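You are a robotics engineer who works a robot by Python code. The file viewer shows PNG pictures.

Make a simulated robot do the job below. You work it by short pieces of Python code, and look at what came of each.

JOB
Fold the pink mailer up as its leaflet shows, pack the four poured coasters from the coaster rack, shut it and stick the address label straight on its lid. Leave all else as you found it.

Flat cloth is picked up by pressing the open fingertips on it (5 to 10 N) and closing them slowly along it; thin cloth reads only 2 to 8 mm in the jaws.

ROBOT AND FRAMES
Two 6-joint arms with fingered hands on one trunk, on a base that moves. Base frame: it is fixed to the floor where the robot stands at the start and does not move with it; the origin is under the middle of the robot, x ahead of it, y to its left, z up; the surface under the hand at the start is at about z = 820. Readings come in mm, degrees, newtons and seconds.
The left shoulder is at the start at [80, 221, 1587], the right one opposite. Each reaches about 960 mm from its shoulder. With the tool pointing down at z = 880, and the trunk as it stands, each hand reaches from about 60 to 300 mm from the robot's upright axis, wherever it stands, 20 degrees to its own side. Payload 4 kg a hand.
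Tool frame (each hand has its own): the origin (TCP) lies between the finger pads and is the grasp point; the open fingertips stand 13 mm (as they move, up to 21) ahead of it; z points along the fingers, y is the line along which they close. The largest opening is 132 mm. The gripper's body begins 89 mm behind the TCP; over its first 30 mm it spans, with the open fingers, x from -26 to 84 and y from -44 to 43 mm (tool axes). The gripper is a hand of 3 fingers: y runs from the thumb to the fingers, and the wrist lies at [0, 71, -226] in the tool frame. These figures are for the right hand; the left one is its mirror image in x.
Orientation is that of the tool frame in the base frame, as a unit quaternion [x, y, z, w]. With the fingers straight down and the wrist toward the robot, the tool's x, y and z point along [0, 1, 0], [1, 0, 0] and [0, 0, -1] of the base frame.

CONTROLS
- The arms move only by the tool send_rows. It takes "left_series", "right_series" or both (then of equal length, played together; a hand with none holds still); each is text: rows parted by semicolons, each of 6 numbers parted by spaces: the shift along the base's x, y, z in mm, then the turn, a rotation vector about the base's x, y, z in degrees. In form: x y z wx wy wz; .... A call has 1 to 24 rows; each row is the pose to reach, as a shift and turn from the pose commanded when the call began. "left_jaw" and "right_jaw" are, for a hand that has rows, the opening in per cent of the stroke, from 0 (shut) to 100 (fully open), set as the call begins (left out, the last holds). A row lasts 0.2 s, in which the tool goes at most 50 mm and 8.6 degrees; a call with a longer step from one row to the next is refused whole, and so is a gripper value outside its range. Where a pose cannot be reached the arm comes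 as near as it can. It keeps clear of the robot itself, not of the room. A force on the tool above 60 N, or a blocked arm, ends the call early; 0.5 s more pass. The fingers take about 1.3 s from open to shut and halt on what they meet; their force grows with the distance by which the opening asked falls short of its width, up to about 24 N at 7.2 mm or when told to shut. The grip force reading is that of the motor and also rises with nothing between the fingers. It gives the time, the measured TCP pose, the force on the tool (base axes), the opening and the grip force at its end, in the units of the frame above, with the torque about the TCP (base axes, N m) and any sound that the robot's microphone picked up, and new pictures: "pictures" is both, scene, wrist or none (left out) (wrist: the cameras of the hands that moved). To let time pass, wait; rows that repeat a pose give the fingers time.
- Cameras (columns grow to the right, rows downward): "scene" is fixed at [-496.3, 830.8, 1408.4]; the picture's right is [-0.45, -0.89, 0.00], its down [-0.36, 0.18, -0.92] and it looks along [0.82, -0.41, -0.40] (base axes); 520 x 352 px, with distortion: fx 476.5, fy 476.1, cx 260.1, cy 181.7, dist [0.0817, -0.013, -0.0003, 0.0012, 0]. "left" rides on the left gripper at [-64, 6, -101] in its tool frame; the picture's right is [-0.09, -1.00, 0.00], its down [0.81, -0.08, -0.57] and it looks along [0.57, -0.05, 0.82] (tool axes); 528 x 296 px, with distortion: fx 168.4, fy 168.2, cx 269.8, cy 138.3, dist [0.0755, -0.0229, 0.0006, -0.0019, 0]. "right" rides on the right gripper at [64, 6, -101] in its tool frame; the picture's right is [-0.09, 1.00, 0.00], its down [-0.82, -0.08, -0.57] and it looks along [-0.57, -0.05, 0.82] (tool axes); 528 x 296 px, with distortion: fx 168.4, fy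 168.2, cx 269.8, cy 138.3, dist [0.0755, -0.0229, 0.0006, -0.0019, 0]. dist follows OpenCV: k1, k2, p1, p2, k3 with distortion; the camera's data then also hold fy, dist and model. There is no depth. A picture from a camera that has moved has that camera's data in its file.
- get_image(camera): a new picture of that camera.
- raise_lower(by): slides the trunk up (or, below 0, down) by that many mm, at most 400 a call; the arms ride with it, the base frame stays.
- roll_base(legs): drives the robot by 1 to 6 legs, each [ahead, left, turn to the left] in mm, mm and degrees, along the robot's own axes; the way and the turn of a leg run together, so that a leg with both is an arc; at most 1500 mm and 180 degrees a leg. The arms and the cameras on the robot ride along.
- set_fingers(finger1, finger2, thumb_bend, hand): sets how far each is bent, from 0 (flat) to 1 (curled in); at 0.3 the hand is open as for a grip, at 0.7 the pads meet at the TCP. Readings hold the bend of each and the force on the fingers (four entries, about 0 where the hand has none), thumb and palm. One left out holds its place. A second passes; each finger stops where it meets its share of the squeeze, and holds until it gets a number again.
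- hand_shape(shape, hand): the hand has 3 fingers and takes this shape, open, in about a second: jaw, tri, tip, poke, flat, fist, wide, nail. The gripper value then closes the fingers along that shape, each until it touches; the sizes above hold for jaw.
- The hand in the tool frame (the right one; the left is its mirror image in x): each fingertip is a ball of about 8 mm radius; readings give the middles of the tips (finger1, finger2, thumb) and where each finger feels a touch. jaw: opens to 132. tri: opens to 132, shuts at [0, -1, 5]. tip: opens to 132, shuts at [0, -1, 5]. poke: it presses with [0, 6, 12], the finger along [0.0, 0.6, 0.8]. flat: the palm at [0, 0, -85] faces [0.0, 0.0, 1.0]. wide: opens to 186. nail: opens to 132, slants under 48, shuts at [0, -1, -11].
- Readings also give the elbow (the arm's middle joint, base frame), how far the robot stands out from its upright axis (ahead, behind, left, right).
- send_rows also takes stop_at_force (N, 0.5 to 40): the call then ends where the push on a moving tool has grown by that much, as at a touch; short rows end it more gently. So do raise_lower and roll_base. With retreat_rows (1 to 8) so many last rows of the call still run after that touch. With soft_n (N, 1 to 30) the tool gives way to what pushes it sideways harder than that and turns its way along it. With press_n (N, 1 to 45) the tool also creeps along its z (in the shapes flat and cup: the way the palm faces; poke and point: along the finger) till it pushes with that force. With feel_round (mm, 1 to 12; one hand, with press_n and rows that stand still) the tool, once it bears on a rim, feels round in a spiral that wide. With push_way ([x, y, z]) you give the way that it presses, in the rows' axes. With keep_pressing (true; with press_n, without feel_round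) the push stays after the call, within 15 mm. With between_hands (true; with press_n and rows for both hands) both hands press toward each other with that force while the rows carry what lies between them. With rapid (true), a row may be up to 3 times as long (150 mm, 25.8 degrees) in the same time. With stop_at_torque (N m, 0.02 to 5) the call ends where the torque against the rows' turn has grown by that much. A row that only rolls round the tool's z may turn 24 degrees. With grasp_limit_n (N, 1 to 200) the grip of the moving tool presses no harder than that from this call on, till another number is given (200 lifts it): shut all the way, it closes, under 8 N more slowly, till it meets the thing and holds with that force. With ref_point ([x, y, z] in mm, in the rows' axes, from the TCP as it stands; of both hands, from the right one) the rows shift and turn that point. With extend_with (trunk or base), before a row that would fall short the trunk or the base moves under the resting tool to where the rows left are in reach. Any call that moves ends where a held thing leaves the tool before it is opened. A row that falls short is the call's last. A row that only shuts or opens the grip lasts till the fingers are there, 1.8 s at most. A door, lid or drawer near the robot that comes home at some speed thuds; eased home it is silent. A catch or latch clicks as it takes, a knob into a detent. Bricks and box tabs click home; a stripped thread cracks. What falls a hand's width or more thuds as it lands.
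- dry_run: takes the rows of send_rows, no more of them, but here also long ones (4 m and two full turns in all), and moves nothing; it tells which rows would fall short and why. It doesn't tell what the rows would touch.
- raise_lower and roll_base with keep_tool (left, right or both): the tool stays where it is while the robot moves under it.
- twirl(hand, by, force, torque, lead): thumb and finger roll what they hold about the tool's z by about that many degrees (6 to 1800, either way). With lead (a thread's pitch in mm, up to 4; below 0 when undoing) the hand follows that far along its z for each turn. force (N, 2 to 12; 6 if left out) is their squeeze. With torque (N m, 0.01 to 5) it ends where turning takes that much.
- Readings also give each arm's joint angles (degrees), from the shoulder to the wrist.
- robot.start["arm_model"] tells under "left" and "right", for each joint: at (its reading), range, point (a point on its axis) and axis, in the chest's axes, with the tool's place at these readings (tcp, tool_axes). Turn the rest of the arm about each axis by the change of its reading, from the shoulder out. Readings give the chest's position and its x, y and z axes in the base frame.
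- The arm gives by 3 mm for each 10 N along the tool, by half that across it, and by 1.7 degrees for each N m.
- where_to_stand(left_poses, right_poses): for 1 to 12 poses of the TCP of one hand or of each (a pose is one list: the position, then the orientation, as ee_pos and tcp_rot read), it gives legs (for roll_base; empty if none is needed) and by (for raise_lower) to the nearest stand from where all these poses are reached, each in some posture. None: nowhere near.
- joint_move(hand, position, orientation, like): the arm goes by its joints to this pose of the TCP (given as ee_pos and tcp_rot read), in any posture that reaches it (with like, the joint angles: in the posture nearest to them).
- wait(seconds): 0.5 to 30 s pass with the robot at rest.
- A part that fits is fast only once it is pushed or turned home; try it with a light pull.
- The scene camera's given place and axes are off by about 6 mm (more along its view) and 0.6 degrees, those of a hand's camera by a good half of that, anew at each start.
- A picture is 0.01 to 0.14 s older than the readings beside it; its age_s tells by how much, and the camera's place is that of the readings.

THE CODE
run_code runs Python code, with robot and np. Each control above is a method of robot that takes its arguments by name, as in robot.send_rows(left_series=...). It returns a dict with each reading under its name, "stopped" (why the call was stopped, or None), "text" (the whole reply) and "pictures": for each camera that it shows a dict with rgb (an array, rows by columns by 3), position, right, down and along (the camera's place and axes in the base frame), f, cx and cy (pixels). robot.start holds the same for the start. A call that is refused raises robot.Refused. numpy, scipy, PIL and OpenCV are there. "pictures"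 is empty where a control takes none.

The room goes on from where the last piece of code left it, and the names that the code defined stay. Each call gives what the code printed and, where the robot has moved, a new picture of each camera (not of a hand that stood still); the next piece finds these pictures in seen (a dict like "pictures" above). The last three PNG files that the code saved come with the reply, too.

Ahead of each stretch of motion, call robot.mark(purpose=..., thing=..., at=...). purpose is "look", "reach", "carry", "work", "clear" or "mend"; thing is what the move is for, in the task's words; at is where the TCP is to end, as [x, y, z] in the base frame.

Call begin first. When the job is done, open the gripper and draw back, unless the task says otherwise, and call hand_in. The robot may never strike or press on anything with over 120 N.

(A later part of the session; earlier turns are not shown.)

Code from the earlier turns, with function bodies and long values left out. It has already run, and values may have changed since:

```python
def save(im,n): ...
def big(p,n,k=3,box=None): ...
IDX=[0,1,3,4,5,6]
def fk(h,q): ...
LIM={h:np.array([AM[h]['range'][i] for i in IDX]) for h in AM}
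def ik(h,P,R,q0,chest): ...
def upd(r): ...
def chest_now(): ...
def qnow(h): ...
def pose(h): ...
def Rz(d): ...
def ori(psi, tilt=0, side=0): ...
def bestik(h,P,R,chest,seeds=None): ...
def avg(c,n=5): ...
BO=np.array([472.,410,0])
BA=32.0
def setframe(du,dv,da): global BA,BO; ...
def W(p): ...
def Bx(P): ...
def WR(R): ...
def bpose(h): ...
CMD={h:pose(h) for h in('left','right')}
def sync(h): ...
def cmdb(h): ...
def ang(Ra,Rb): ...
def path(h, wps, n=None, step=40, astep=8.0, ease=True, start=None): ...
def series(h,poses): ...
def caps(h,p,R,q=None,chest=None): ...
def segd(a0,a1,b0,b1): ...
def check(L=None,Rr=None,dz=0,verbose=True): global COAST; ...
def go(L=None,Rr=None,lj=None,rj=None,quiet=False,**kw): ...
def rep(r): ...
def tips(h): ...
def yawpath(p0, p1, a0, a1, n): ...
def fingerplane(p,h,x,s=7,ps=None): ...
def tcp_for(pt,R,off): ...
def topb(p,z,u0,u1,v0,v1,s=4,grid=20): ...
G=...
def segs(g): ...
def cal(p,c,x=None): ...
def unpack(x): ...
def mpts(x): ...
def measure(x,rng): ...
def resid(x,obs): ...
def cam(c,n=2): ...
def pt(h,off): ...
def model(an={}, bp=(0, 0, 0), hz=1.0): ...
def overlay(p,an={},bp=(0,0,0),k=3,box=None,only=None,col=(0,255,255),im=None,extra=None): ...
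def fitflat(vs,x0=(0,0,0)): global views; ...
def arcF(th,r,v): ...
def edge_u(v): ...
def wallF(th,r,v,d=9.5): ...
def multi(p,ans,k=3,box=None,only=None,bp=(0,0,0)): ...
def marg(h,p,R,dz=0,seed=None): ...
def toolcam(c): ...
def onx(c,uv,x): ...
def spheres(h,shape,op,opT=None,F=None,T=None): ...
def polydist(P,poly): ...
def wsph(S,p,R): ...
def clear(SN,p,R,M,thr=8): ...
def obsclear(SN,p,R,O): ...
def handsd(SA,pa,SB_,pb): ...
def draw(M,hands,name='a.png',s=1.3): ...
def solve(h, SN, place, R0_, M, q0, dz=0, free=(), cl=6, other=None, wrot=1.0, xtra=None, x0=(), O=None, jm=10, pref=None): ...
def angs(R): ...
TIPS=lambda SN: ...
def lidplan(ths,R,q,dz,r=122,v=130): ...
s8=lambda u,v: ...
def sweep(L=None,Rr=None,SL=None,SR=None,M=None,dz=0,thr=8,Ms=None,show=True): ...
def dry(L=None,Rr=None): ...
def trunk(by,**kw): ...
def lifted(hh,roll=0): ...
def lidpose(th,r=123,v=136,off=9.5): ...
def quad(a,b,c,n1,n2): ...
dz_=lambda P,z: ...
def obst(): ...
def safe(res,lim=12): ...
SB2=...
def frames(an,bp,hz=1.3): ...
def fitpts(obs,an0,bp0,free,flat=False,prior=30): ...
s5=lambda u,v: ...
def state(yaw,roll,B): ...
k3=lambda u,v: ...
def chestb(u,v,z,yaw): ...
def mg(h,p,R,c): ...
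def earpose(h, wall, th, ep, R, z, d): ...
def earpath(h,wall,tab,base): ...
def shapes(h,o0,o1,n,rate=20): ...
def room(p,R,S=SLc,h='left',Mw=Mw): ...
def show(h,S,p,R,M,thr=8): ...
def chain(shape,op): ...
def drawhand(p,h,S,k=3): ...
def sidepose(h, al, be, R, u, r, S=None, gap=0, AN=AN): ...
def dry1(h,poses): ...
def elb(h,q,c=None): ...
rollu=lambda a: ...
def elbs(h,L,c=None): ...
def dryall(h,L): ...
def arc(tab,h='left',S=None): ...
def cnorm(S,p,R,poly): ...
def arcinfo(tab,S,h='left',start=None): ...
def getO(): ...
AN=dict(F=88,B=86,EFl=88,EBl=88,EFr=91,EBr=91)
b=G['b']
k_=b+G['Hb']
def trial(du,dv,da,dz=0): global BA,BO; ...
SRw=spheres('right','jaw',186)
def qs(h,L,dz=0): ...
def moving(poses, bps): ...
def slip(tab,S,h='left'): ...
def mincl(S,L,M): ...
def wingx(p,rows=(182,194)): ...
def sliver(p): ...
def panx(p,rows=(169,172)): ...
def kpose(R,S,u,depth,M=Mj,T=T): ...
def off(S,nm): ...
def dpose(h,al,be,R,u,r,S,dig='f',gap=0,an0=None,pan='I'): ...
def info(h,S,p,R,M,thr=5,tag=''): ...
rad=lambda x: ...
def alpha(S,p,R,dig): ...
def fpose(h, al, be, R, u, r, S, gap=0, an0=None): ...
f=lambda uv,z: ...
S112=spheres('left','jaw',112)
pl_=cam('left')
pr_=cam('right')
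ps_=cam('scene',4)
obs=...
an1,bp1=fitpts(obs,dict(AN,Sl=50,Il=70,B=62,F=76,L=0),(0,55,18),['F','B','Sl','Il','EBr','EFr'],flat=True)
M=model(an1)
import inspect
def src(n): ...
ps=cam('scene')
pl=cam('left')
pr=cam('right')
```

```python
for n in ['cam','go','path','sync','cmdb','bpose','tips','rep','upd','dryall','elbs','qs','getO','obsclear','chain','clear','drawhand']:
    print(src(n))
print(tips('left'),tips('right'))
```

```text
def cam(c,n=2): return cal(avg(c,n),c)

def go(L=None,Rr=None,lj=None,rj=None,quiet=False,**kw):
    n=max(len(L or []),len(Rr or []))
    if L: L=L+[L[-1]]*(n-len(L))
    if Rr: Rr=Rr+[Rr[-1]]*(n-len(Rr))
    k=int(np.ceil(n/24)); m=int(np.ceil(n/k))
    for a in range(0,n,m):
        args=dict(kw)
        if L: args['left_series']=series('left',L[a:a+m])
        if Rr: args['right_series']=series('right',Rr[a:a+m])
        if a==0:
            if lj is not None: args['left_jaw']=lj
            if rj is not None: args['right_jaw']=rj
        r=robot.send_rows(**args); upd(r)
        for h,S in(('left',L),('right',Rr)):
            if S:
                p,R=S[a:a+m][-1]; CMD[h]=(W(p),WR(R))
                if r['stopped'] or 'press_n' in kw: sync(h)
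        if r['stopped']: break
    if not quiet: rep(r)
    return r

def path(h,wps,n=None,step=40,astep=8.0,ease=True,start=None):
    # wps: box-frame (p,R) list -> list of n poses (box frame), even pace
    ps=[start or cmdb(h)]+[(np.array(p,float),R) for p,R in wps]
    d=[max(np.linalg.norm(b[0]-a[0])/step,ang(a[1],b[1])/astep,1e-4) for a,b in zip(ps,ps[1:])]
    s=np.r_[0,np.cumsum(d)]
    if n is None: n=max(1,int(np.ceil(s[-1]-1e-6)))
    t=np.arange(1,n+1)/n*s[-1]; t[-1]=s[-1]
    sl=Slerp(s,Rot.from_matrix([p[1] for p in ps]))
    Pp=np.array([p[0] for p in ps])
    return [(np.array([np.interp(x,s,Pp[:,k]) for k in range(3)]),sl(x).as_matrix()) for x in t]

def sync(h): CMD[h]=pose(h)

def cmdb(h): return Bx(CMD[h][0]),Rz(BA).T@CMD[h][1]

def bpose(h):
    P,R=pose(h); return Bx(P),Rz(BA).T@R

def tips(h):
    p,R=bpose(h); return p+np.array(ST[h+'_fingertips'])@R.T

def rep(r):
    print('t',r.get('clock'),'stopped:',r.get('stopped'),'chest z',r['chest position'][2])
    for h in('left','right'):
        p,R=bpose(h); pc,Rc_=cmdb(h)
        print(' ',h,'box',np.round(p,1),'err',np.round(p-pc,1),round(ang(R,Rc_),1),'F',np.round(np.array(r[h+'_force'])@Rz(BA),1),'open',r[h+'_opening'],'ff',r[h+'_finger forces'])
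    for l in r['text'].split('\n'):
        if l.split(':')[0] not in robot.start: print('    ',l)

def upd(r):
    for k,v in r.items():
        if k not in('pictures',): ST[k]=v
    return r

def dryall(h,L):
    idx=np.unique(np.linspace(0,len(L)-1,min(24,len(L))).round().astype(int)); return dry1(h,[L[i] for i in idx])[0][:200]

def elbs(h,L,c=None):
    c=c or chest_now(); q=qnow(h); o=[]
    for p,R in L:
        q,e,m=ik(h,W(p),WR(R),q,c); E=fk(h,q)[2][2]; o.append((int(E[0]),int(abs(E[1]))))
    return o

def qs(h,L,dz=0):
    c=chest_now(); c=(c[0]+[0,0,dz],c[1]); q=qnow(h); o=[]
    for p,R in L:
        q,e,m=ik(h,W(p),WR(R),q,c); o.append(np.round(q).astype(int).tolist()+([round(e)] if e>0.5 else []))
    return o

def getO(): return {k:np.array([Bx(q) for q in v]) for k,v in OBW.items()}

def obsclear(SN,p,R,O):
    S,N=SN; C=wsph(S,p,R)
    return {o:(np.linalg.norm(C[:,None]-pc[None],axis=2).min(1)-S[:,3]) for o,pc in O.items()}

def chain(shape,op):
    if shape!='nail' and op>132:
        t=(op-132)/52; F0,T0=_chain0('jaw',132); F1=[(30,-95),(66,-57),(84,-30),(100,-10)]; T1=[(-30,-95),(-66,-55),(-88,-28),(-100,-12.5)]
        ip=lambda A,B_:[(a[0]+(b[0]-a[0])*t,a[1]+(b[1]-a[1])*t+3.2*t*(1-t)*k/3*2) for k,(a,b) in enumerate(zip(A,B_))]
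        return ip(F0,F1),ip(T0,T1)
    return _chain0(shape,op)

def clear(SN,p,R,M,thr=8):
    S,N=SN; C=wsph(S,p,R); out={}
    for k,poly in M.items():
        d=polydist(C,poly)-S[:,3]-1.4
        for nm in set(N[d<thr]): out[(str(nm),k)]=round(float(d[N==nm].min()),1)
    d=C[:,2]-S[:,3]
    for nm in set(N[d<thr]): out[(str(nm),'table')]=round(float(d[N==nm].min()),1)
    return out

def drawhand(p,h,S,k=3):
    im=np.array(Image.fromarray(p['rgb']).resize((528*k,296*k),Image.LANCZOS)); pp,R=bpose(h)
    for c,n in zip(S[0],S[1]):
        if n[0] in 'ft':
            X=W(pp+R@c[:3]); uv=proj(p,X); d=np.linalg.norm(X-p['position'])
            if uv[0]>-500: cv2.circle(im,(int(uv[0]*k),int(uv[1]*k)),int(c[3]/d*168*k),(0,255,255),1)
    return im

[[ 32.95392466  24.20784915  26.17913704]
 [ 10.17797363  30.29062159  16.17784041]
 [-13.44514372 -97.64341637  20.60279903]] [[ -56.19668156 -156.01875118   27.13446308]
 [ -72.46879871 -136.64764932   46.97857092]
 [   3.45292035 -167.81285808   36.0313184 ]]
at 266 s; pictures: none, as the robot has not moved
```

```python
S56=spheres('left','jaw',56)
print(chain('jaw',56),chain('jaw',10))
AN2=dict(AN,EFr=70,EBr=86)
def fcl(S,p,R,M,pans,dig='f'):
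    m=np.array([x[0]==dig for x in S[1]]); C=wsph(S[0],p,R)[m]
    return min((polydist(C,M[k])-S[0][m,3]-1.4).min() for k in pans)
for al,be in[(50,92),(60,92),(70,92),(80,92),(90,92),(90,110),(90,125),(90,140),(90,152)]:
    print(al,be)
    for tl in(-50,-40,-30,-20,-10):
        o=[]
        for r in(40,48,56):
            p,R,M=dpose('left',al,be,ori(90,tl,-25),0,r,S56,dig='t',an0=AN2)
            t=[p+R@off(S56,k) for k in('f1tip','f2tip')]
            o.append((r,round(fcl(S56,p,R,M,['Sl','Pl','Il']),1),np.round(t[1][1:]).astype(int).tolist()))
        print('   ',tl,o)
```

```text
([(30, -95), (np.float64(51.195596111882566), np.float64(-46.25352112676056)), (np.float64(42.83515175560405), np.float64(-16.323943661971832)), (36.0, 5)], [(-30, -95), (np.float64(-51.7308073794882), np.float64(-43.183098591549296)), (np.float64(-41.01825034715335), np.float64(-12.929577464788732)), (-36.0, 4)]) ([(30, -95), (np.float64(41.002777226740726), np.float64(-43.985915492957744)), (np.float64(26.587780202340806), np.float64(-14.704225352112676)), (13.0, 5)], [(-30, -95), (np.float64(-41.86193215631819), np.float64(-40.267605633802816)), (np.float64(-21.855385836143622), np.float64(-12.28169014084507)), (-13.0, 4)])
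50 92
    -50 [(40, np.float64(15.2), [167, 33]), (48, np.float64(7.2), [161, 38]), (56, np.float64(-0.8), [154, 43])]
    -40 [(40, np.float64(18.1), [177, 41]), (48, np.float64(10.3), [170, 46]), (56, np.float64(2.8), [164, 51])]
    -30 [(40, np.float64(23.4), [185, 51]), (48, np.float64(17.1), [178, 56]), (56, np.float64(11.3), [172, 61])]
    -20 [(40, np.float64(30.2), [191, 62]), (48, np.float64(24.6), [185, 67]), (56, np.float64(20.0), [178, 71])]
    -10 [(40, np.float64(36.5), [195, 73]), (48, np.float64(32.5), [189, 78]), (56, np.float64(29.7), [183, 83])]
60 92
    -50 [(40, np.float64(11.0), [151, 34]), (48, np.float64(3.0), [144, 38]), (56, np.float64(-5.0), [137, 42])]
    -40 [(40, np.float64(15.2), [161, 43]), (48, np.float64(7.2), [154, 46]), (56, np.float64(-0.8), [146, 50])]
    -30 [(40, np.float64(18.1), [169, 52]), (48, np.float64(10.3), [162, 56]), (56, np.float64(2.9), [155, 60])]
    -20 [(40, np.float64(23.4), [175, 63]), (48, np.float64(17.1), [168, 67]), (56, np.float64(11.4), [161, 71])]
    -10 [(40, np.float64(30.2), [179, 75]), (48, np.float64(24.6), [172, 79]), (56, np.float64(20.0), [165, 83])]
70 92
    -50 [(40, np.float64(4.8), [135, 33]), (48, np.float64(-3.2), [127, 36]), (56, np.float64(-7.6), [120, 38])]
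    -40 [(40, np.float64(11.0), [145, 41]), (48, np.float64(3.0), [137, 44]), (56, np.float64(-5.0), [129, 46])]
    -30 [(40, np.float64(15.3), [153, 51]), (48, np.float64(7.3), [145, 54]), (56, np.float64(-0.7), [137, 56])]
    -20 [(40, np.float64(18.2), [159, 62]), (48, np.float64(10.4), [151, 64]), (56, np.float64(2.9), [144, 67])]
    -10 [(40, np.float64(23.5), [163, 74]), (48, np.float64(17.2), [156, 76]), (56, np.float64(11.4), [148, 79])]
80 92
    -50 [(40, np.float64(-3.2), [119, 29]), (48, np.float64(-7.6), [111, 30]), (56, np.float64(-8.0), [104, 31])]
    -40 [(40, np.float64(4.8), [129, 37]), (48, np.float64(-3.2), [121, 39]), (56, np.float64(-7.6), [113, 40])]
    -30 [(40, np.float64(11.1), [137, 47]), (48, np.float64(3.1), [129, 48]), (56, np.float64(-4.9), [121, 49])]
    -20 [(40, np.float64(15.3), [143, 58]), (48, np.float64(7.3), [135, 59]), (56, np.float64(-0.7), [127, 60])]
    -10 [(40, np.float64(18.2), [148, 70]), (48, np.float64(10.5), [140, 71]), (56, np.float64(3.0), [132, 72])]
90 92
    -50 [(40, np.float64(-6.9), [105, 23]), (48, np.float64(-8.5), [97, 22]), (56, np.float64(-11.2), [89, 22])]
    -40 [(40, np.float64(-3.2), [114, 31]), (48, np.float64(-7.6), [106, 30]), (56, np.float64(-7.9), [98, 30])]
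    -30 [(40, np.float64(4.9), [122, 40]), (48, np.float64(-3.1), [114, 40]), (56, np.float64(-7.7), [106, 40])]
    -20 [(40, np.float64(11.1), [129, 51]), (48, np.float64(3.1), [121, 51]), (56, np.float64(-4.9), [113, 51])]
    -10 [(40, np.float64(15.4), [133, 63]), (48, np.float64(7.4), [125, 63]), (56, np.float64(-0.6), [117, 63])]
90 110
    -50 [(40, np.float64(-7.9), [104, 9]), (48, np.float64(-9.1), [96, 6]), (56, np.float64(-11.1), [89, 4])]
    -40 [(40, np.float64(-4.2), [113, 17]), (48, np.float64(-7.1), [106, 14]), (56, np.float64(-8.0), [98, 12])]
    -30 [(40, np.float64(3.8), [121, 27]), (48, np.float64(-3.7), [114, 24]), (56, np.float64(-7.6), [106, 21])]
    -20 [(40, np.float64(10.1), [128, 38]), (48, np.float64(2.6), [120, 35]), (56, np.float64(-5.0), [113, 32])]
    -10 [(40, np.float64(14.3), [132, 50]), (48, np.float64(6.8), [124, 47]), (56, np.float64(-0.7), [117, 44])]
90 125
    -50 [(40, np.float64(-5.6), [106, -2]), (48, np.float64(-7.9), [99, -7]), (56, np.float64(-6.4), [93, -11])]
    -40 [(40, np.float64(-1.9), [116, 6]), (48, np.float64(-8.5), [109, 1]), (56, np.float64(-9.2), [103, -3])]
    -30 [(40, np.float64(6.1), [124, 16]), (48, np.float64(-0.4), [117, 11]), (56, np.float64(-7.0), [111, 7])]
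    -20 [(40, np.float64(12.4), [130, 27]), (48, np.float64(5.8), [123, 22]), (56, np.float64(-0.7), [117, 17])]
    -10 [(40, np.float64(16.6), [134, 39]), (48, np.float64(10.1), [128, 34]), (56, np.float64(3.5), [121, 29])]
90 140
    -50 [(40, np.float64(2.9), [111, -12]), (48, np.float64(4.3), [106, -18]), (56, np.float64(3.5), [97, -21])]
    -40 [(40, np.float64(3.8), [120, -4]), (48, np.float64(3.7), [115, -10]), (56, np.float64(3.2), [110, -16])]
    -30 [(40, np.float64(10.9), [128, 6]), (48, np.float64(5.8), [123, 0]), (56, np.float64(3.1), [118, -6])]
    -20 [(40, np.float64(17.2), [135, 17]), (48, np.float64(12.0), [130, 11]), (56, np.float64(6.9), [124, 5])]
    -10 [(40, np.float64(21.4), [139, 29]), (48, np.float64(16.3), [134, 22]), (56, np.float64(11.1), [129, 16])]
90 152
    -50 [(40, np.float64(7.9), [113, -17]), (48, np.float64(3.9), [101, -20]), (56, np.float64(2.3), [90, -23])]
    -40 [(40, np.float64(11.8), [126, -11]), (48, np.float64(12.6), [121, -17]), (56, np.float64(8.5), [112, -21])]
    -30 [(40, np.float64(16.6), [134, -1]), (48, np.float64(14.6), [130, -8]), (56, np.float64(15.2), [127, -15])]
    -20 [(40, np.float64(22.8), [140, 10]), (48, np.float64(19.1), [137, 3]), (56, np.float64(15.9), [133, -4])]
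    -10 [(40, np.float64(27.1), [145, 22]), (48, np.float64(23.3), [141, 15]), (56, np.float64(19.6), [137, 8])]
at 266 s; pictures: none, as the robot has not moved
```

```python
ch=chest_now()
TP=[(50,92,-46,55),(60,92,-42,53),(70,92,-37,52),(80,92,-30,51),(89,92,-23,50),(90,110,-22,49),(90,125,-18,48),(90,140,-12,49),(90,152,-4,50)]
def pinchtab(sd=-25,ps=90): 
    return [dpose('left',al,be,ori(ps,tl,sd),0,r,S56,dig='t',an0=AN2) for al,be,tl,r in TP]
PT=pinchtab()
for (p,R,M),t in zip(PT,TP): info('left',S56,p,R,M,tag=str(t))
def atframe(bo,ba,f):
    global BO,BA
    b0,a0=BO.copy(),BA; BO=np.array([bo[0],bo[1],0.]); BA=ba
    try: return f()
    finally: BO,BA=b0,a0
def reach(h,L,dz=0,q=None):
    c=(ch[0]+[0,0,dz],ch[1]); q=qnow(h) if q is None else q; o=[]
    for p,R in L:
        q,e,m=ik(h,W(p),WR(R),q,c); E=fk(h,q)[2][2]; o.append((int(m) if e<0.5 else -int(e+1),int(E[0]),int(abs(E[1]))))
    return o,q
def tst():
    O_=getO(); L=[(np.array([12,10,14.5]),ori(98,4,-28))]+[(p,R) for p,R,M in PT[::2]]
    o,q=reach('left',L); g=[(np.array([2,-108,36.]),ori(-179,1,-56)),(np.array([1,-94,37.]),ori(-179,1,-56))]
    o2,q2=reach('right',g)
    oc={k:round(min(obsclear(S56,p,R,O_)[k].min() for p,R in L)) for k in O_}; oc2={k:round(min(obsclear(SRw,p,R,O_)[k].min() for p,R in g)) for k in O_}
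    print(BO[:2],BA,'L',o,{k:v for k,v in oc.items() if v<90},'\n     R',o2,{k:v for k,v in oc2.items() if v<90},'edge',np.round([edge_u(v) for v in(-250,0,108,250)]))
    print('     ',{k:(np.round(v.min(0)).astype(int).tolist(),np.round(v.max(0)).astype(int).tolist()) for k,v in O_.items()})
for bo,ba in[((441,403),41),((420,430),35),((415,445),30),((410,450),25),((400,440),20)]: atframe(bo,ba,tst)
```

```text
(50, 92, -46, 55) [-2, 141, 78] [90, -46, -25] {'th': [0, 113, 101], 'f1': [11, 166, 52], 'f2': [-10, 159, 45]} {'f23-Sl': 4.5, 'f2tip-Sl': 1.3, 'f23-Pl': 4.5, 'f2tip-Pl': 1.4, 'thtip-Il': -0.2, 'th3-Il': 4.6} {}
(60, 92, -42, 53) [-2, 127, 78] [90, -42, -25] {'th': [0, 98, 100], 'f1': [11, 154, 54], 'f2': [-10, 147, 47]} {'f1tip-Sl': 3.7, 'f23-Sl': 4.6, 'f2tip-Sl': 1.5, 'f1tip-Pl': 3.7, 'f23-Pl': 4.9, 'f2tip-Pl': 4.6, 'thtip-Il': -0.2, 'th3-Il': 4.7} {}
(70, 92, -37, 52) [-2, 113, 77] [90, -37, -25] {'th': [0, 82, 96], 'f1': [11, 142, 56], 'f2': [-10, 136, 48]} {'f1tip-Sl': 3.5, 'f23-Sl': 4.1, 'f2tip-Sl': 0.5, 'f1tip-Pl': 4.4, 'thtip-Il': -0.2, 'th3-Il': 4.7} {}
(80, 92, -30, 51) [-2, 100, 75] [90, -30, -25] {'th': [0, 67, 90], 'f1': [11, 131, 57], 'f2': [-10, 126, 49]} {'f1tip-Sl': 3.5, 'f23-Sl': 3.9, 'f2tip-Sl': 0.1, 'thtip-Il': -0.2, 'th3-Il': 4.7} {}
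(89, 92, -23, 50) [-2, 89, 72] [90, -23, -25] {'th': [0, 54, 82], 'f1': [11, 122, 58], 'f2': [-10, 118, 49]} {'f2tip-EFl': 2.0, 'f1tip-Sl': 3.8, 'f23-Sl': 4.0, 'f2tip-Sl': 0.0, 'thtip-Il': -0.2, 'th3-Il': 4.7} {}
(90, 110, -22, 49) [-2, 88, 55] [90, -22, -25] {'th': [0, 54, 65], 'f1': [11, 122, 42], 'f2': [-10, 118, 32]} {'f2tip-EFl': 1.6, 'f1tip-Sl': 4.3, 'f23-Sl': 4.5, 'f2tip-Sl': 0.5, 'thtip-Il': -0.2, 'th3-Il': 4.3} {}
(90, 125, -18, 48) [-2, 93, 45] [90, -18, -25] {'th': [0, 58, 52], 'f1': [11, 128, 34], 'f2': [-10, 124, 24]} {'thtip-Il': -0.2, 'th3-Il': 3.7} {}
(90, 140, -12, 49) [-2, 99, 36] [90, -12, -25] {'th': [0, 63, 40], 'f1': [11, 135, 29], 'f2': [-10, 133, 19]} {'thtip-Il': -0.0, 'th3-Il': 3.4} {}
(90, 152, -4, 50) [-2, 106, 32] [90, -4, -25] {'th': [0, 70, 31], 'f1': [11, 142, 30], 'f2': [-10, 141, 20]} {'thtip-Il': -0.1, 'th3-Il': 3.0} {}
[441. 403.] 41 L [(49, 91, 211), (32, 33, 200), (42, 19, 204), (40, 17, 216), (43, 20, 218), (42, 27, 224)] {'coast': 75} 
     R [(15, 186, 234), (13, 180, 231)] {'leaflet': 75, 'disp': 35} edge [-257. -154. -109.  -50.]
      {'leaflet': ([-103, -720, 6], [211, -284, 268]), 'disp': ([-180, -436, 20], [-25, -268, 75]), 'coast': ([68, 229, 12], [282, 377, 104])}
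[420. 430.] 35 L [(50, 73, 220), (20, 75, 219), (28, 55, 211), (38, 40, 212), (41, 40, 213), (43, 38, 217)] {'coast': 48} 
     R [(8, 143, 224), (7, 140, 222)] {'disp': 36} edge [-210. -136. -104.  -62.]
      {'leaflet': ([-33, -746, 6], [248, -310, 268]), 'disp': ([-143, -482, 20], [16, -313, 75]), 'coast': ([39, 220, 12], [249, 351, 104])}
[415. 445.] 30 L [(50, 71, 220), (14, 110, 240), (21, 88, 225), (30, 67, 217), (33, 66, 217), (37, 60, 217)] {'coast': 30} 
     R [(3, 118, 221), (1, 117, 220)] {'disp': 40} edge [-184. -133. -111.  -82.]
      {'leaflet': ([25, -749, 6], [275, -315, 268]), 'disp': ([-115, -502, 20], [49, -334, 75]), 'coast': ([14, 224, 12], [217, 339, 104])}
[410. 450.] 25 L [(50, 70, 221), (10, 138, 257), (16, 113, 237), (24, 88, 223), (27, 86, 222), (32, 76, 220)] {'coast': 13} 
     R [(-1, 90, 221), (-3, 90, 220)] {'disp': 52} edge [-157. -128. -116.  -99.]
      {'leaflet': ([89, -737, 6], [307, -310, 268]), 'disp': ([-78, -511, 20], [88, -344, 75]), 'coast': ([-5, 235, 12], [191, 333, 104])}
[400. 440.] 20 L [(48, 61, 223), (6, 152, 264), (12, 125, 242), (19, 96, 226), (23, 93, 224), (28, 81, 220)] {'coast': 12} 
     R [(-6, 52, 223), (-9, 54, 224)] {'disp': 70} edge [-121. -115. -112. -108.]
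      {'leaflet': ([164, -707, 6], [348, -290, 268]), 'disp': ([-30, -502, 20], [138, -339, 75]), 'coast': ([-20, 242, 12], [181, 352, 104])}
at 266 s; pictures: none, as the robot has not moved
```

```python
O=getO(); M0=model(an1)
tgt=np.array([436,410,0.]); d=Rz(BA).T@(tgt-BO); dT=(d[0],d[1],41-BA); print(dT)
Rpin=ori(88,4,-26)
L1=path('left',[((10,5,24),Rpin)],n=5)
pg=moving([(np.array([3,-112,36.]),ori(-179,1,-56))],[dT])[0]; print(pg[0],angs(pg[1]))
R1=path('right',[pg],n=5)
SLs=[spheres('left','jaw',x) for x in(100,85,70,56,56)]; SRs=[spheres('right','wide',x) for x in(40,80,120,160,186)]
sweep(L1,R1,SLs,SRs,M0)
print([np.round(L1[-1][0]+Rpin@off(S56,k),1) for k in('f1tip','f2tip','thtip')])
print(dryall('left',L1),dryall('right',R1))
# drag
bps=[np.array(dT)*t for t in np.linspace(0,1,7)[1:]]
Ld=moving([(np.array([10,5,16.]),Rpin)]*6,bps); Ms=[model(an1,b_) for b_ in bps]
sweep(Ld,[pg]*6,S56,SRw,None,Ms=Ms)
```

```text
(np.float64(-1.151071175962091), np.float64(-60.78044094614772), np.float64(-17.085827479741084))
[ -31.18951015 -168.7188131    36.        ] [164, 1, -56]
5 rows {'l f2tip-base': (6.3, 3), 'r J7': (13.3, 0), 'l thtip-base': (7.5, 4)}
  end q {'left': [-22, -10, 102, 10, -50, 126], 'right': [6, 11, 66, 67, -62, 157]}
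[array([24.2, 40.4, 27.3]), array([ 2.7, 41.9, 16.8]), array([ 10.5, -30.7,  17.9])]
every row is in reach every row is in reach
6 rows {'l f23-base': (4.4, 0), 'l f2tip-base': (-1.6, 0), 'l thtip-base': (-0.5, 0), 'l th3-base': (3.9, 0), 'l f23-table': (6.8, 0), 'l f2tip-table': (0.8, 0), 'l thtip-table': (1.9, 0), 'l th3-table': (6.3, 0), 'r J7': (15.0, 5)}
  end q {'left': [-23, -3, 94, 23, -53, 106], 'right': [6, 11, 66, 67, -62, 157]}
at 266 s; pictures: scene
```

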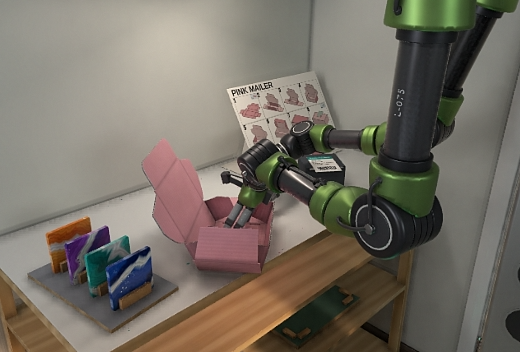

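```python
robot.mark(purpose='mend',thing='pink mailer',at=W([10,5,17]).tolist())
L1=path('left',[((5,-20,31),ori(79,2,-23)),((10,3,28),Rpin),((10,5,22),Rpin)],n=5)+[(np.array([10,5,19.]),Rpin),(np.array([10,5,17.]),Rpin)]
r=go(L1,R1,lj=42.4,rj=100)
print(tips('left'),tips('right'))
```

```text
t 268.2 stopped: None chest z 1452.5
  left box [ 9.5  2.2 19. ] err [-0.5 -2.8  2. ] 0.6 F [-1.5 -0.4 12. ] open 55.7 ff [0.0, 4.3, 0.1, 0.1, 7.3, 0.0]
  right box [ -33.2 -168.3   36.9] err [-2.   0.5  0.9] 0.3 F [ 0.1  0.3 -0.2] open 184.9 ff [0.1, 0.0, 0.1, 0.0, 0.0, 0.0]
     left_touch: [-, [16.0, 36.1, 14.2], [4.5, -41.5, 13.7]]
     left joints allow a turn about the tool's z of: [110.0, -20.0]
     right joints allow a turn about the tool's z of: [10.0, -70.0]
     stops so far: 1, the hardest at 64 N
[[ 22.96561516  37.35159616  22.78489385]
 [  2.40208646  39.28949545  12.43135178]
 [  9.75600756 -34.65628099  12.69966232]] [[-135.90774859 -156.32105163   37.32838706]
 [-129.74950903 -142.54247714   55.78934507]
 [  62.00463474 -208.35483387   43.52467856]]
at 268 s; pictures: scene, right, left
```

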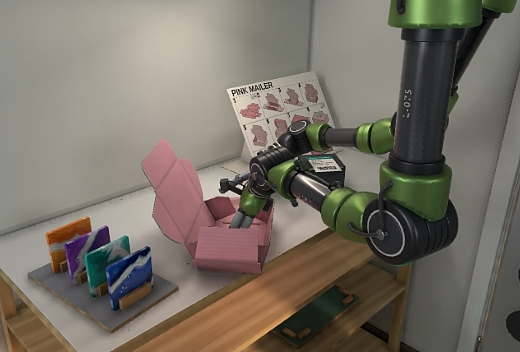

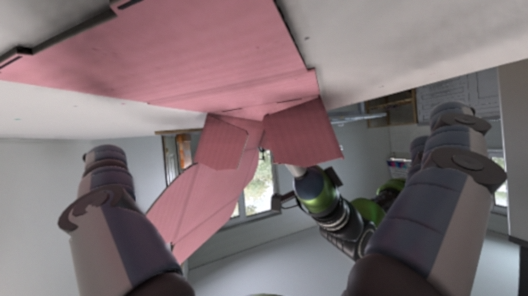

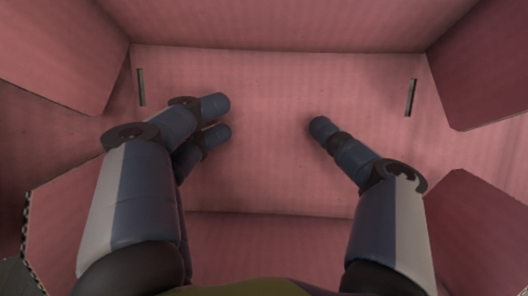

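```python
pin0=bpose('left')
Ld=moving([(np.array([10,3,17.8]),Rpin)]*6,bps)
robot.mark(purpose='mend',thing='pink mailer',at=W(Ld[-1][0]).tolist())
r=go(Ld)
setframe(*dT); O=getO(); rep(r)
ps=cam('scene'); pl=cam('left'); pr=cam('right')
save(overlay(ps,an1,k=3),'s.png'); save(overlay(pl,an1,k=3),'l.png'); save(overlay(pr,an1,k=3),'r.png')
```

```text
t 269.8 stopped: None chest z 1453.0
  left box [  8.4 -61.7  20.1] err [-0.9 -0.8  2.3] 0.5 F [1.1 2.4 4.9] open 55.1 ff [0.1, 0.9, 0.0, 0.1, 4.6, 0.1]
  right box [ -32.8 -168.1   37. ] err [-1.6  0.6  1. ] 0.3 F [ 0.7 -0.3  0.6] open 184.9 ff [0.1, 0.0, 0.0, 0.0, 0.0, 0.0]
     left_touch: [-, [16.4, 35.1, 14.4], [5.4, -39.5, 13.6]]
     left joints allow a turn about the tool's z of: [310.0, -40.0]
     stops so far: 1, the hardest at 64 N
t 269.8 stopped: None chest z 1453.0
  left box [ 9.4  1.9 20.1] err [-0.6 -1.1  2.3] 0.5 F [0.3 2.6 4.9] open 55.1 ff [0.1, 0.9, 0.0, 0.1, 4.6, 0.1]
  right box [   1.3 -111.9   37. ] err [-1.7  0.1  1. ] 0.3 F [ 0.7 -0.1  0.6] open 184.9 ff [0.1, 0.0, 0.0, 0.0, 0.0, 0.0]
     left_touch: [-, [16.4, 35.1, 14.4], [5.4, -39.5, 13.6]]
     left joints allow a turn about the tool's z of: [310.0, -40.0]
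     stops so far: 1, the hardest at 64 N
at 270 s; pictures: scene, left, s.png, l.png, r.png
```

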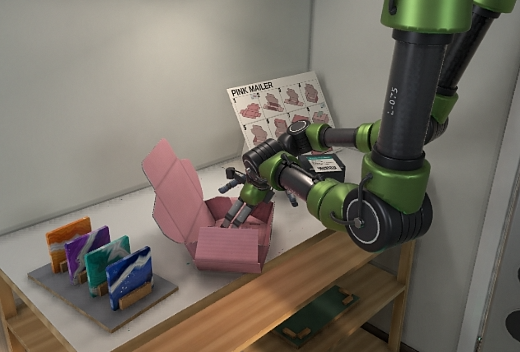

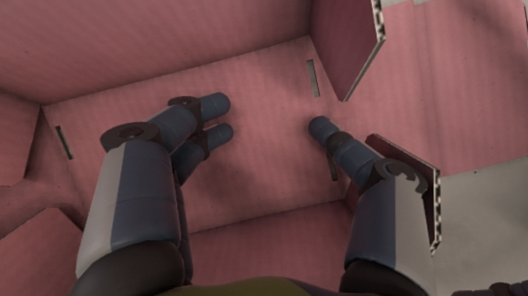

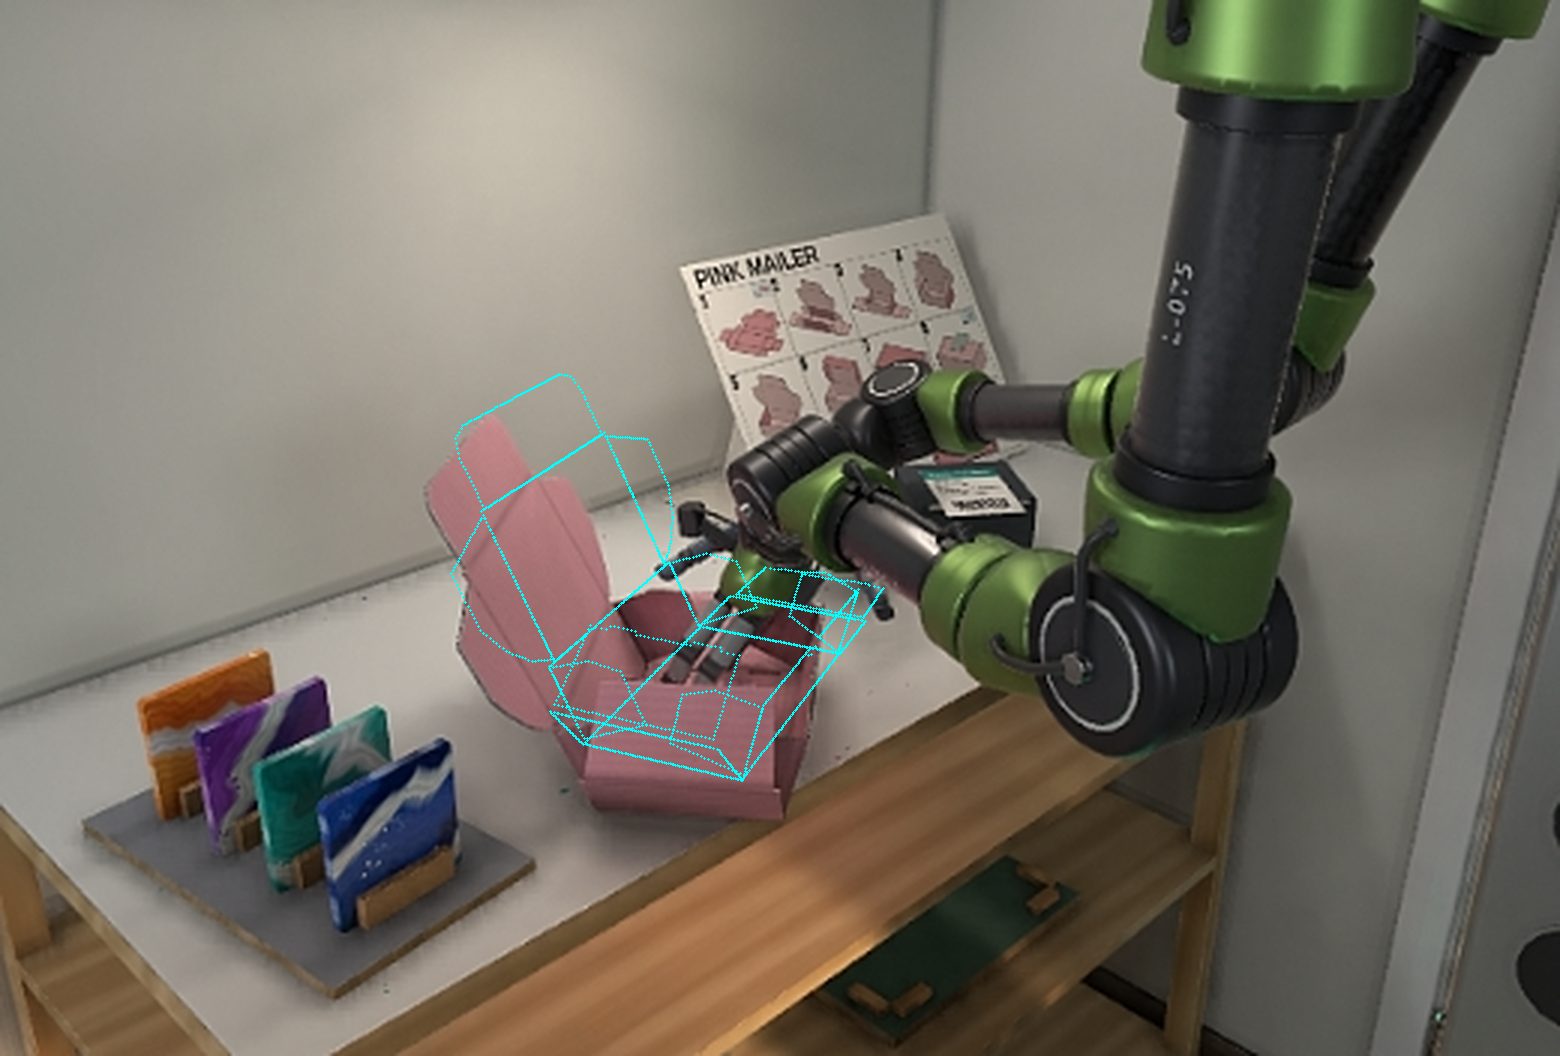

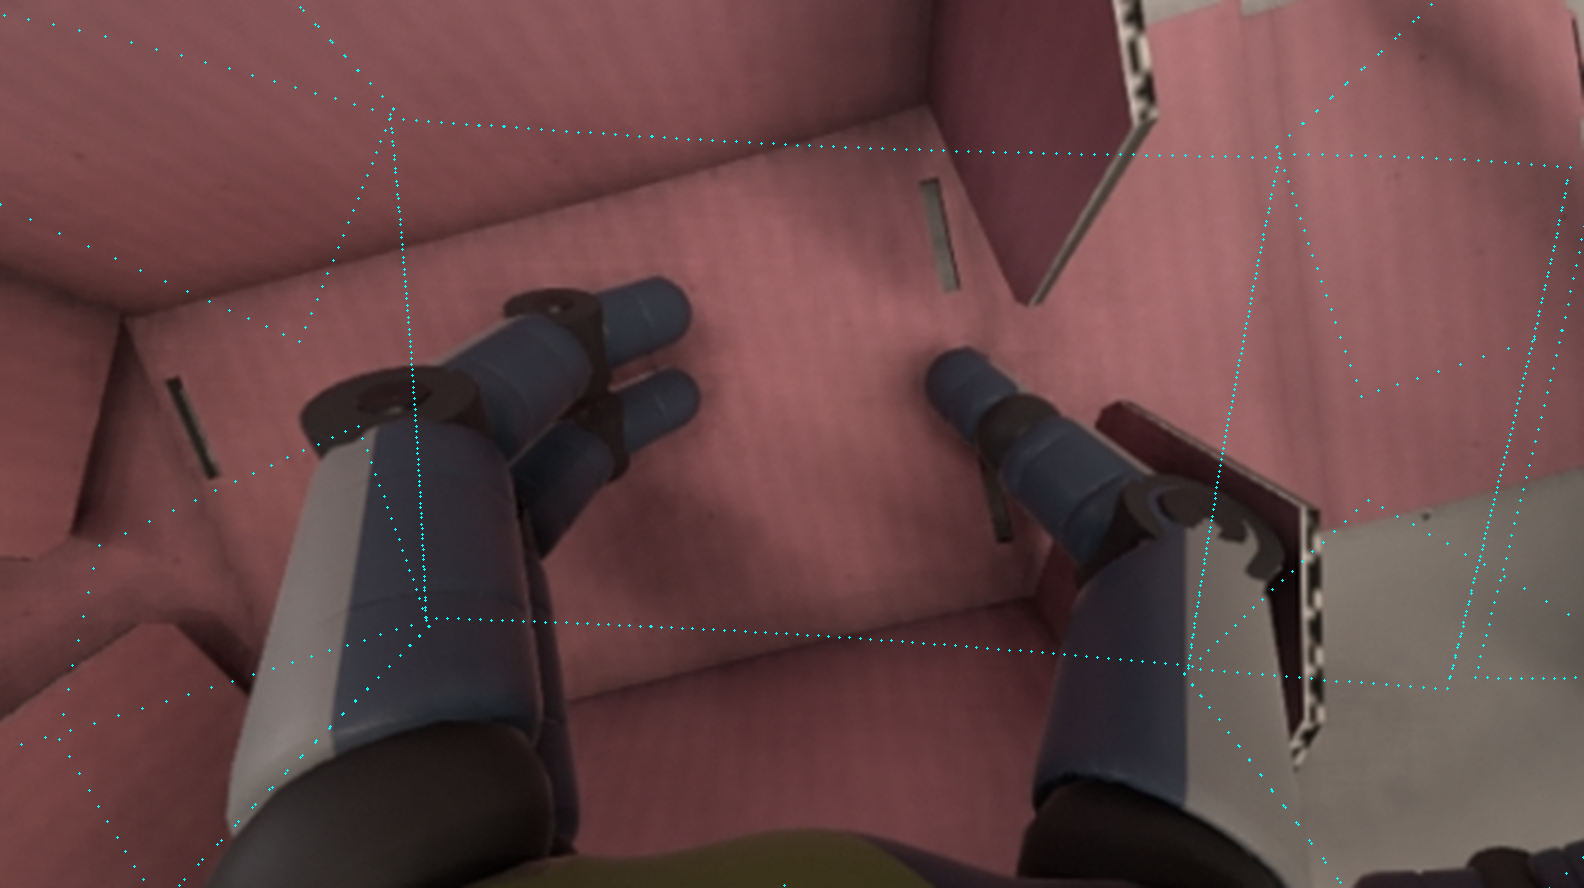

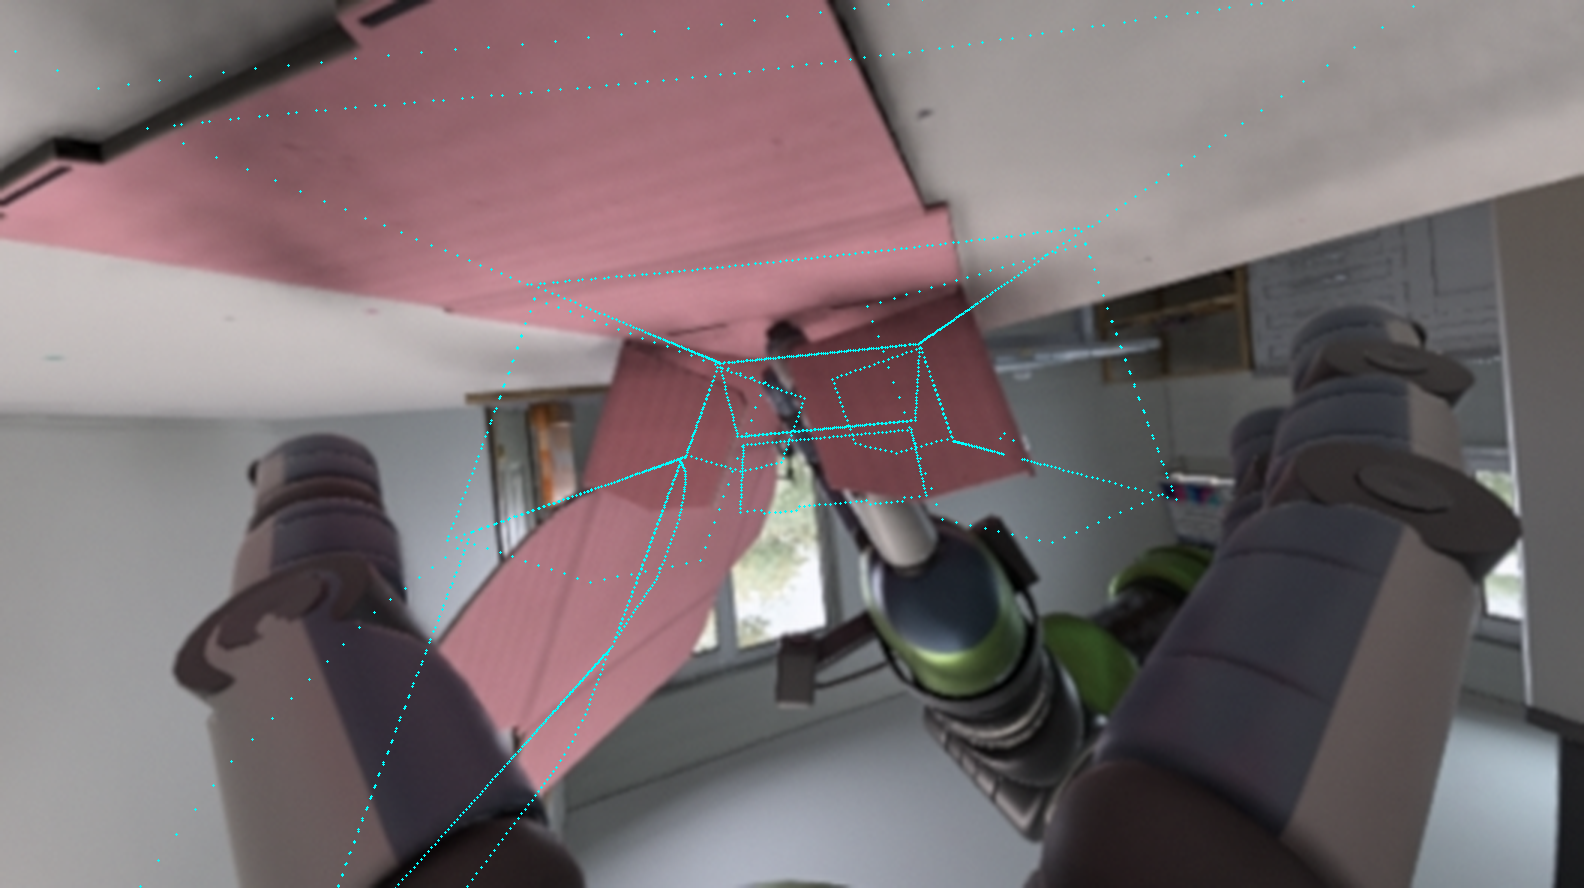

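```python
BO=np.array([385.01558469,443.10855421,0.]); BA=58.085827479741084; O=getO(); ch=chest_now()
print(tips('left'),angs(bpose('left')[1]),angs(bpose('right')[1]))
for ps_ in(-179,-185,-190):
  for sd in(-56,-50,-62):
    for tl in(1,):
        g=path('right',[(np.array([2,-108,36.]),ori(ps_,tl,sd)),(np.array([1,-94,37.]),ori(ps_,tl,sd))],n=4)
        o,q=reach('right',g); print(ps_,sd,tl,o[-2:],np.round(q),dryall('right',g)[:150])
o,q=reach('left',[(p,R) for p,R,M in PT]); print(o,np.round(q))
print(LIM['right'],IDX)
pl=cam('left'); save(overlay(pl,an1,k=3),'l.png')
```

```text
[[ 31.37793493 -31.87254476  24.14872319]
 [ 11.90262452 -24.90186284  12.72760774]
 [ -1.92768023 -96.98976863  13.57407641]] [71, 4, -26] [164, 1, -56]
-179 -56 1 [(22, 247, 216), (22, 246, 209)] [ -4.  21.  52.  68. -67. 150.] every row is in reach
-179 -50 1 [(19, 232, 213), (18, 230, 206)] [ -6.  19.  59.  62. -65. 153.] every row is in reach
-179 -62 1 [(25, 264, 220), (26, 267, 211)] [ -3.  25.  43.  74. -68. 146.] every row is in reach
-185 -56 1 [(18, 226, 217), (17, 221, 211)] [ -4.  17.  59.  68. -62. 154.] every row is in reach
-185 -50 1 [(15, 213, 214), (14, 208, 208)] [ -6.  15.  65.  61. -61. 158.] every row is in reach
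-185 -62 1 [(22, 241, 220), (21, 237, 214)] [ -3.  20.  51.  74. -64. 150.] every row is in reach
-190 -56 1 [(15, 207, 217), (14, 201, 212)] [ -4.  14.  63.  67. -58. 158.] every row is in reach
-190 -50 1 [(12, 197, 214), (10, 190, 209)] [ -6.  12.  69.  60. -57. 162.] every row is in reach
-190 -62 1 [(19, 220, 220), (18, 214, 215)] [ -3.  16.  57.  74. -60. 154.] every row is in reach
[(36, -32, 136), (38, -45, 146), (37, -56, 161), (33, -63, 182), (31, -60, 202), (34, -57, 205), (35, -55, 209), (34, -50, 216), (34, -42, 226)] [ -3. -24. 113.  32. -49. 102.]
[[-107.  107.]
 [ -66.  124.]
 [   2.  147.]
 [-164.  164.]
 [-115.  115.]
 [-172.  172.]] [0, 1, 3, 4, 5, 6]
at 270 s; pictures: scene, l.png
```

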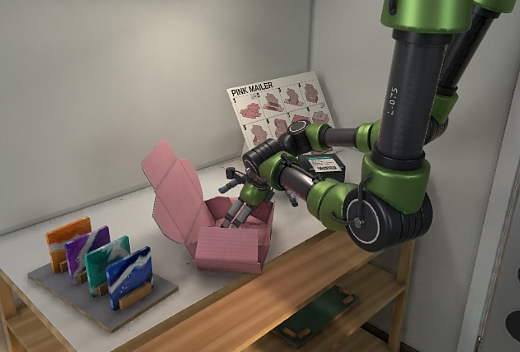

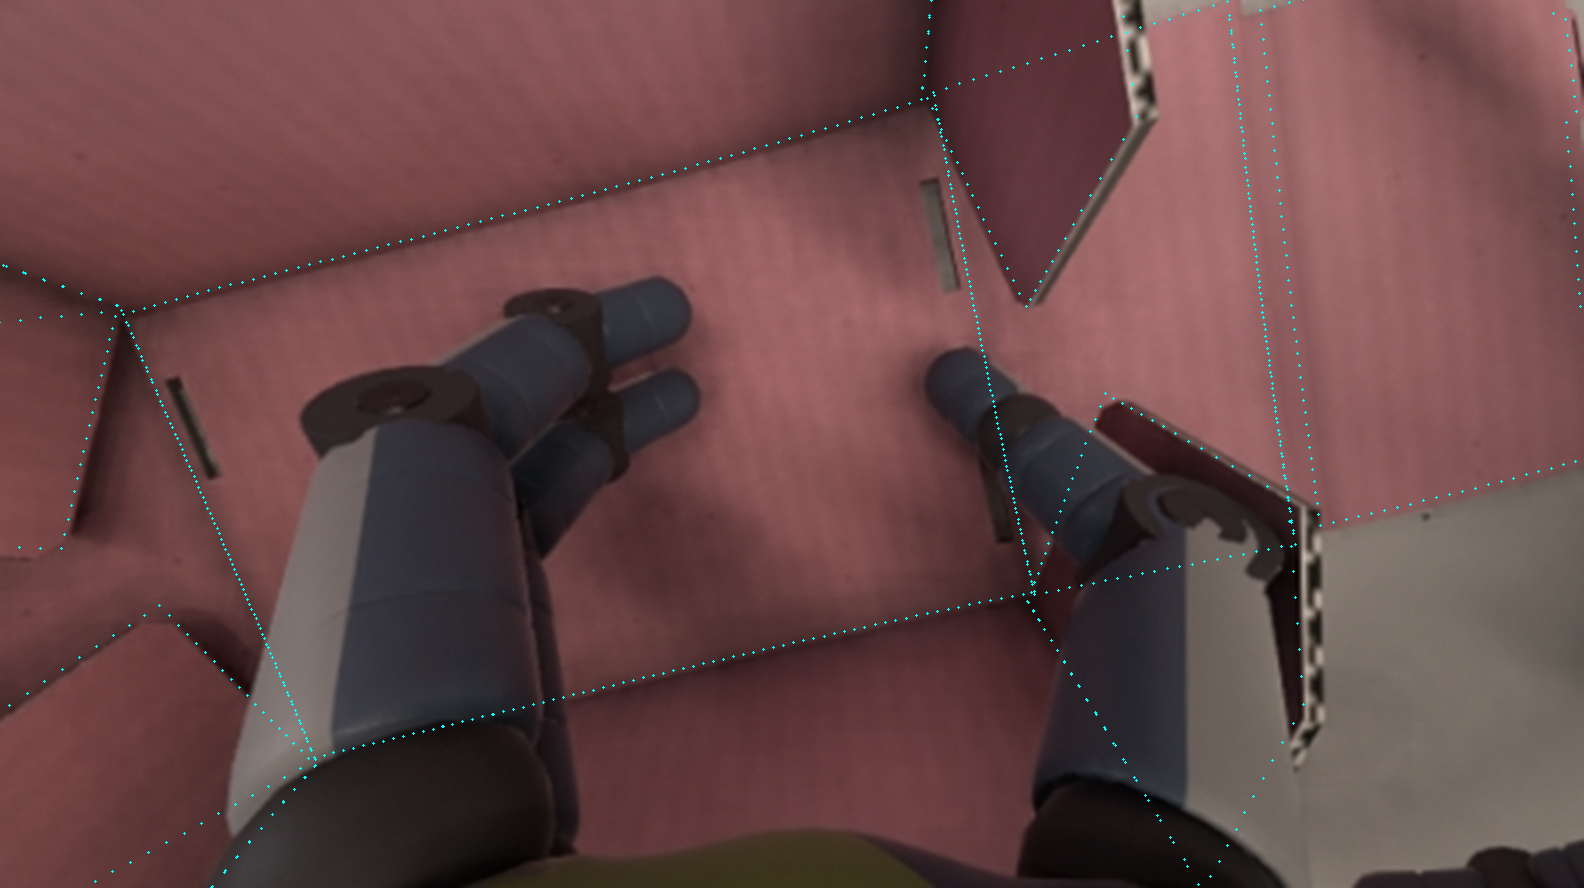

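```python
Rpin=ori(84,4,-26); Rg=ori(-179,1,-56)
L1=path('left',[((9,-55,28),ori(73,4,-26)),((10,10,26),Rpin),((10,15,21),Rpin)],n=5)+[(np.array([10,15,18.]),Rpin),(np.array([10,15,16.]),Rpin)]
R1=path('right',[((-5,-140,36),ori(175,1,-56)),((3,-108,36),Rg)],n=6)+[(np.array([2,-100,36.5]),Rg),(np.array([1,-94,37.]),Rg)]
sweep(L1,R1,S56,SRw,model(an1))
print(dryall('left',L1),dryall('right',R1),elbs('left',L1))
```

```text
8 rows {'l thtip-base': (-0.5, 6), 'l f2tip-base': (-1.6, 6), 'l thtip-table': (1.9, 6), 'l f2tip-table': (0.8, 6), 'l f23-base': (4.4, 6), 'l th3-base': (3.9, 6), 'r f23-F': (-2.4, 7), 'r f23-EFr': (-2.4, 7), 'l f23-table': (6.8, 6), 'l th3-table': (6.3, 6), 'r f22-F': (-2.4, 7), 'r thtip-B': (5.0, 7), 'r th3-B': (-1.6, 7), 'r th2-B': (-0.3, 7), 'r f22-EFr': (-2.9, 7), 'r thtip-EBr': (5.1, 7), 'r th3-EBr': (-1.6, 7), 'r th2-EBr': (-0.3, 7)}
  end q {'left': [-19, -11, 102, 16, -50, 117], 'right': [-4, 21, 52, 68, -67, 150]}
every row is in reach every row is in reach [(84, 216), (73, 220), (62, 225), (51, 228), (41, 231), (41, 231), (42, 231)]
at 270 s; pictures: scene
```

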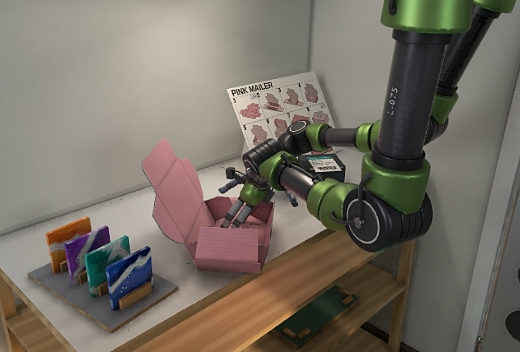

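```python
robot.mark(purpose='mend',thing='pink mailer',at=W([1,-94,37]).tolist())
R1=path('right',[((-5,-140,36),ori(175,1,-56)),((3,-110,36),Rg)],n=7)+[(np.array([2,-101,36.5]),Rg),(np.array([1,-94,37.]),Rg)]
r=go(L1,R1)
print(tips('left'),tips('right'))
if not r['stopped'] and r['left_force'][2]>8:
    r=go(Rr=[cmdb('right')],rj=0,grasp_limit_n=24)
    print(tips('right'))
ps=cam('scene'); pl=cam('left'); pr=cam('right')
an2=dict(an1,F=92,B=92)
save(overlay(ps,an2,k=3),'s.png'); save(overlay(pl,an2,k=3),'l.png'); save(overlay(pr,an2,k=3),'r.png')
```

```text
t 272.2 stopped: None chest z 1453.0
  left box [11.9 12.3 20. ] err [ 1.9 -2.7  4. ] 0.6 F [ 2.2 -2.2 13.8] open 56.4 ff [0.0, 8.7, 0.1, 0.1, 5.0, 0.1]
  right box [  0.3 -94.2  39.4] err [-0.7 -0.2  2.4] 0.4 F [-0.3 -0.5  0.2] open 184.9 ff [0.0, 0.1, 0.1, 0.0, 0.0, 0.0]
     left_touch: [-, [15.9, 36.1, 14.6], [4.9, -40.9, 13.5]]
     left joints allow a turn about the tool's z of: [110.0, -30.0]
     right joints allow a turn about the tool's z of: [10.0, -40.0]
     stops so far: 1, the hardest at 64 N
[[ 27.59863241  46.57567218  23.93298841]
 [  7.47103751  49.32264514  12.45674934]
 [  9.10942803 -25.22123298  13.51311646]] [[-101.46710627 -112.52361773   39.81378435]
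 [ -99.55813703  -97.6275603    58.33521274]
 [ 103.03383254 -104.9526517    45.91841357]]
t 273.3 stopped: None chest z 1452.0
  left box [11.6 12.2 20.4] err [ 1.6 -2.8  4.4] 0.8 F [ 1.2 -2.3 13.6] open 55.1 ff [0.0, 8.5, 0.0, 0.1, 5.7, 0.0]
  right box [ -0.  -94.4  39.4] err [-1.  -0.4  2.4] 0.4 F [-0.3  0.4  0.2] open 177.2 ff [0.0, 0.1, 0.0, 0.0, 0.1, 0.0]
     left_mean force: [2.99, -0.02, 13.76]
     left_touch: [-, [16.1, 36.2, 14.0], [4.9, -40.0, 13.7]]
     right_mean force: [0.31, -0.25, 0.03]
     right joints allow a turn about the tool's z of: [10.0, -40.0]
     stops so far: 1, the hardest at 64 N
[[ -88.35229187 -105.03036897   33.13861257]
 [ -97.45103895  -96.03517546   56.97134837]
 [ 102.0638886  -105.12136892   44.57276896]]
at 273 s; pictures: scene, right, left, s.png, l.png, r.png
```

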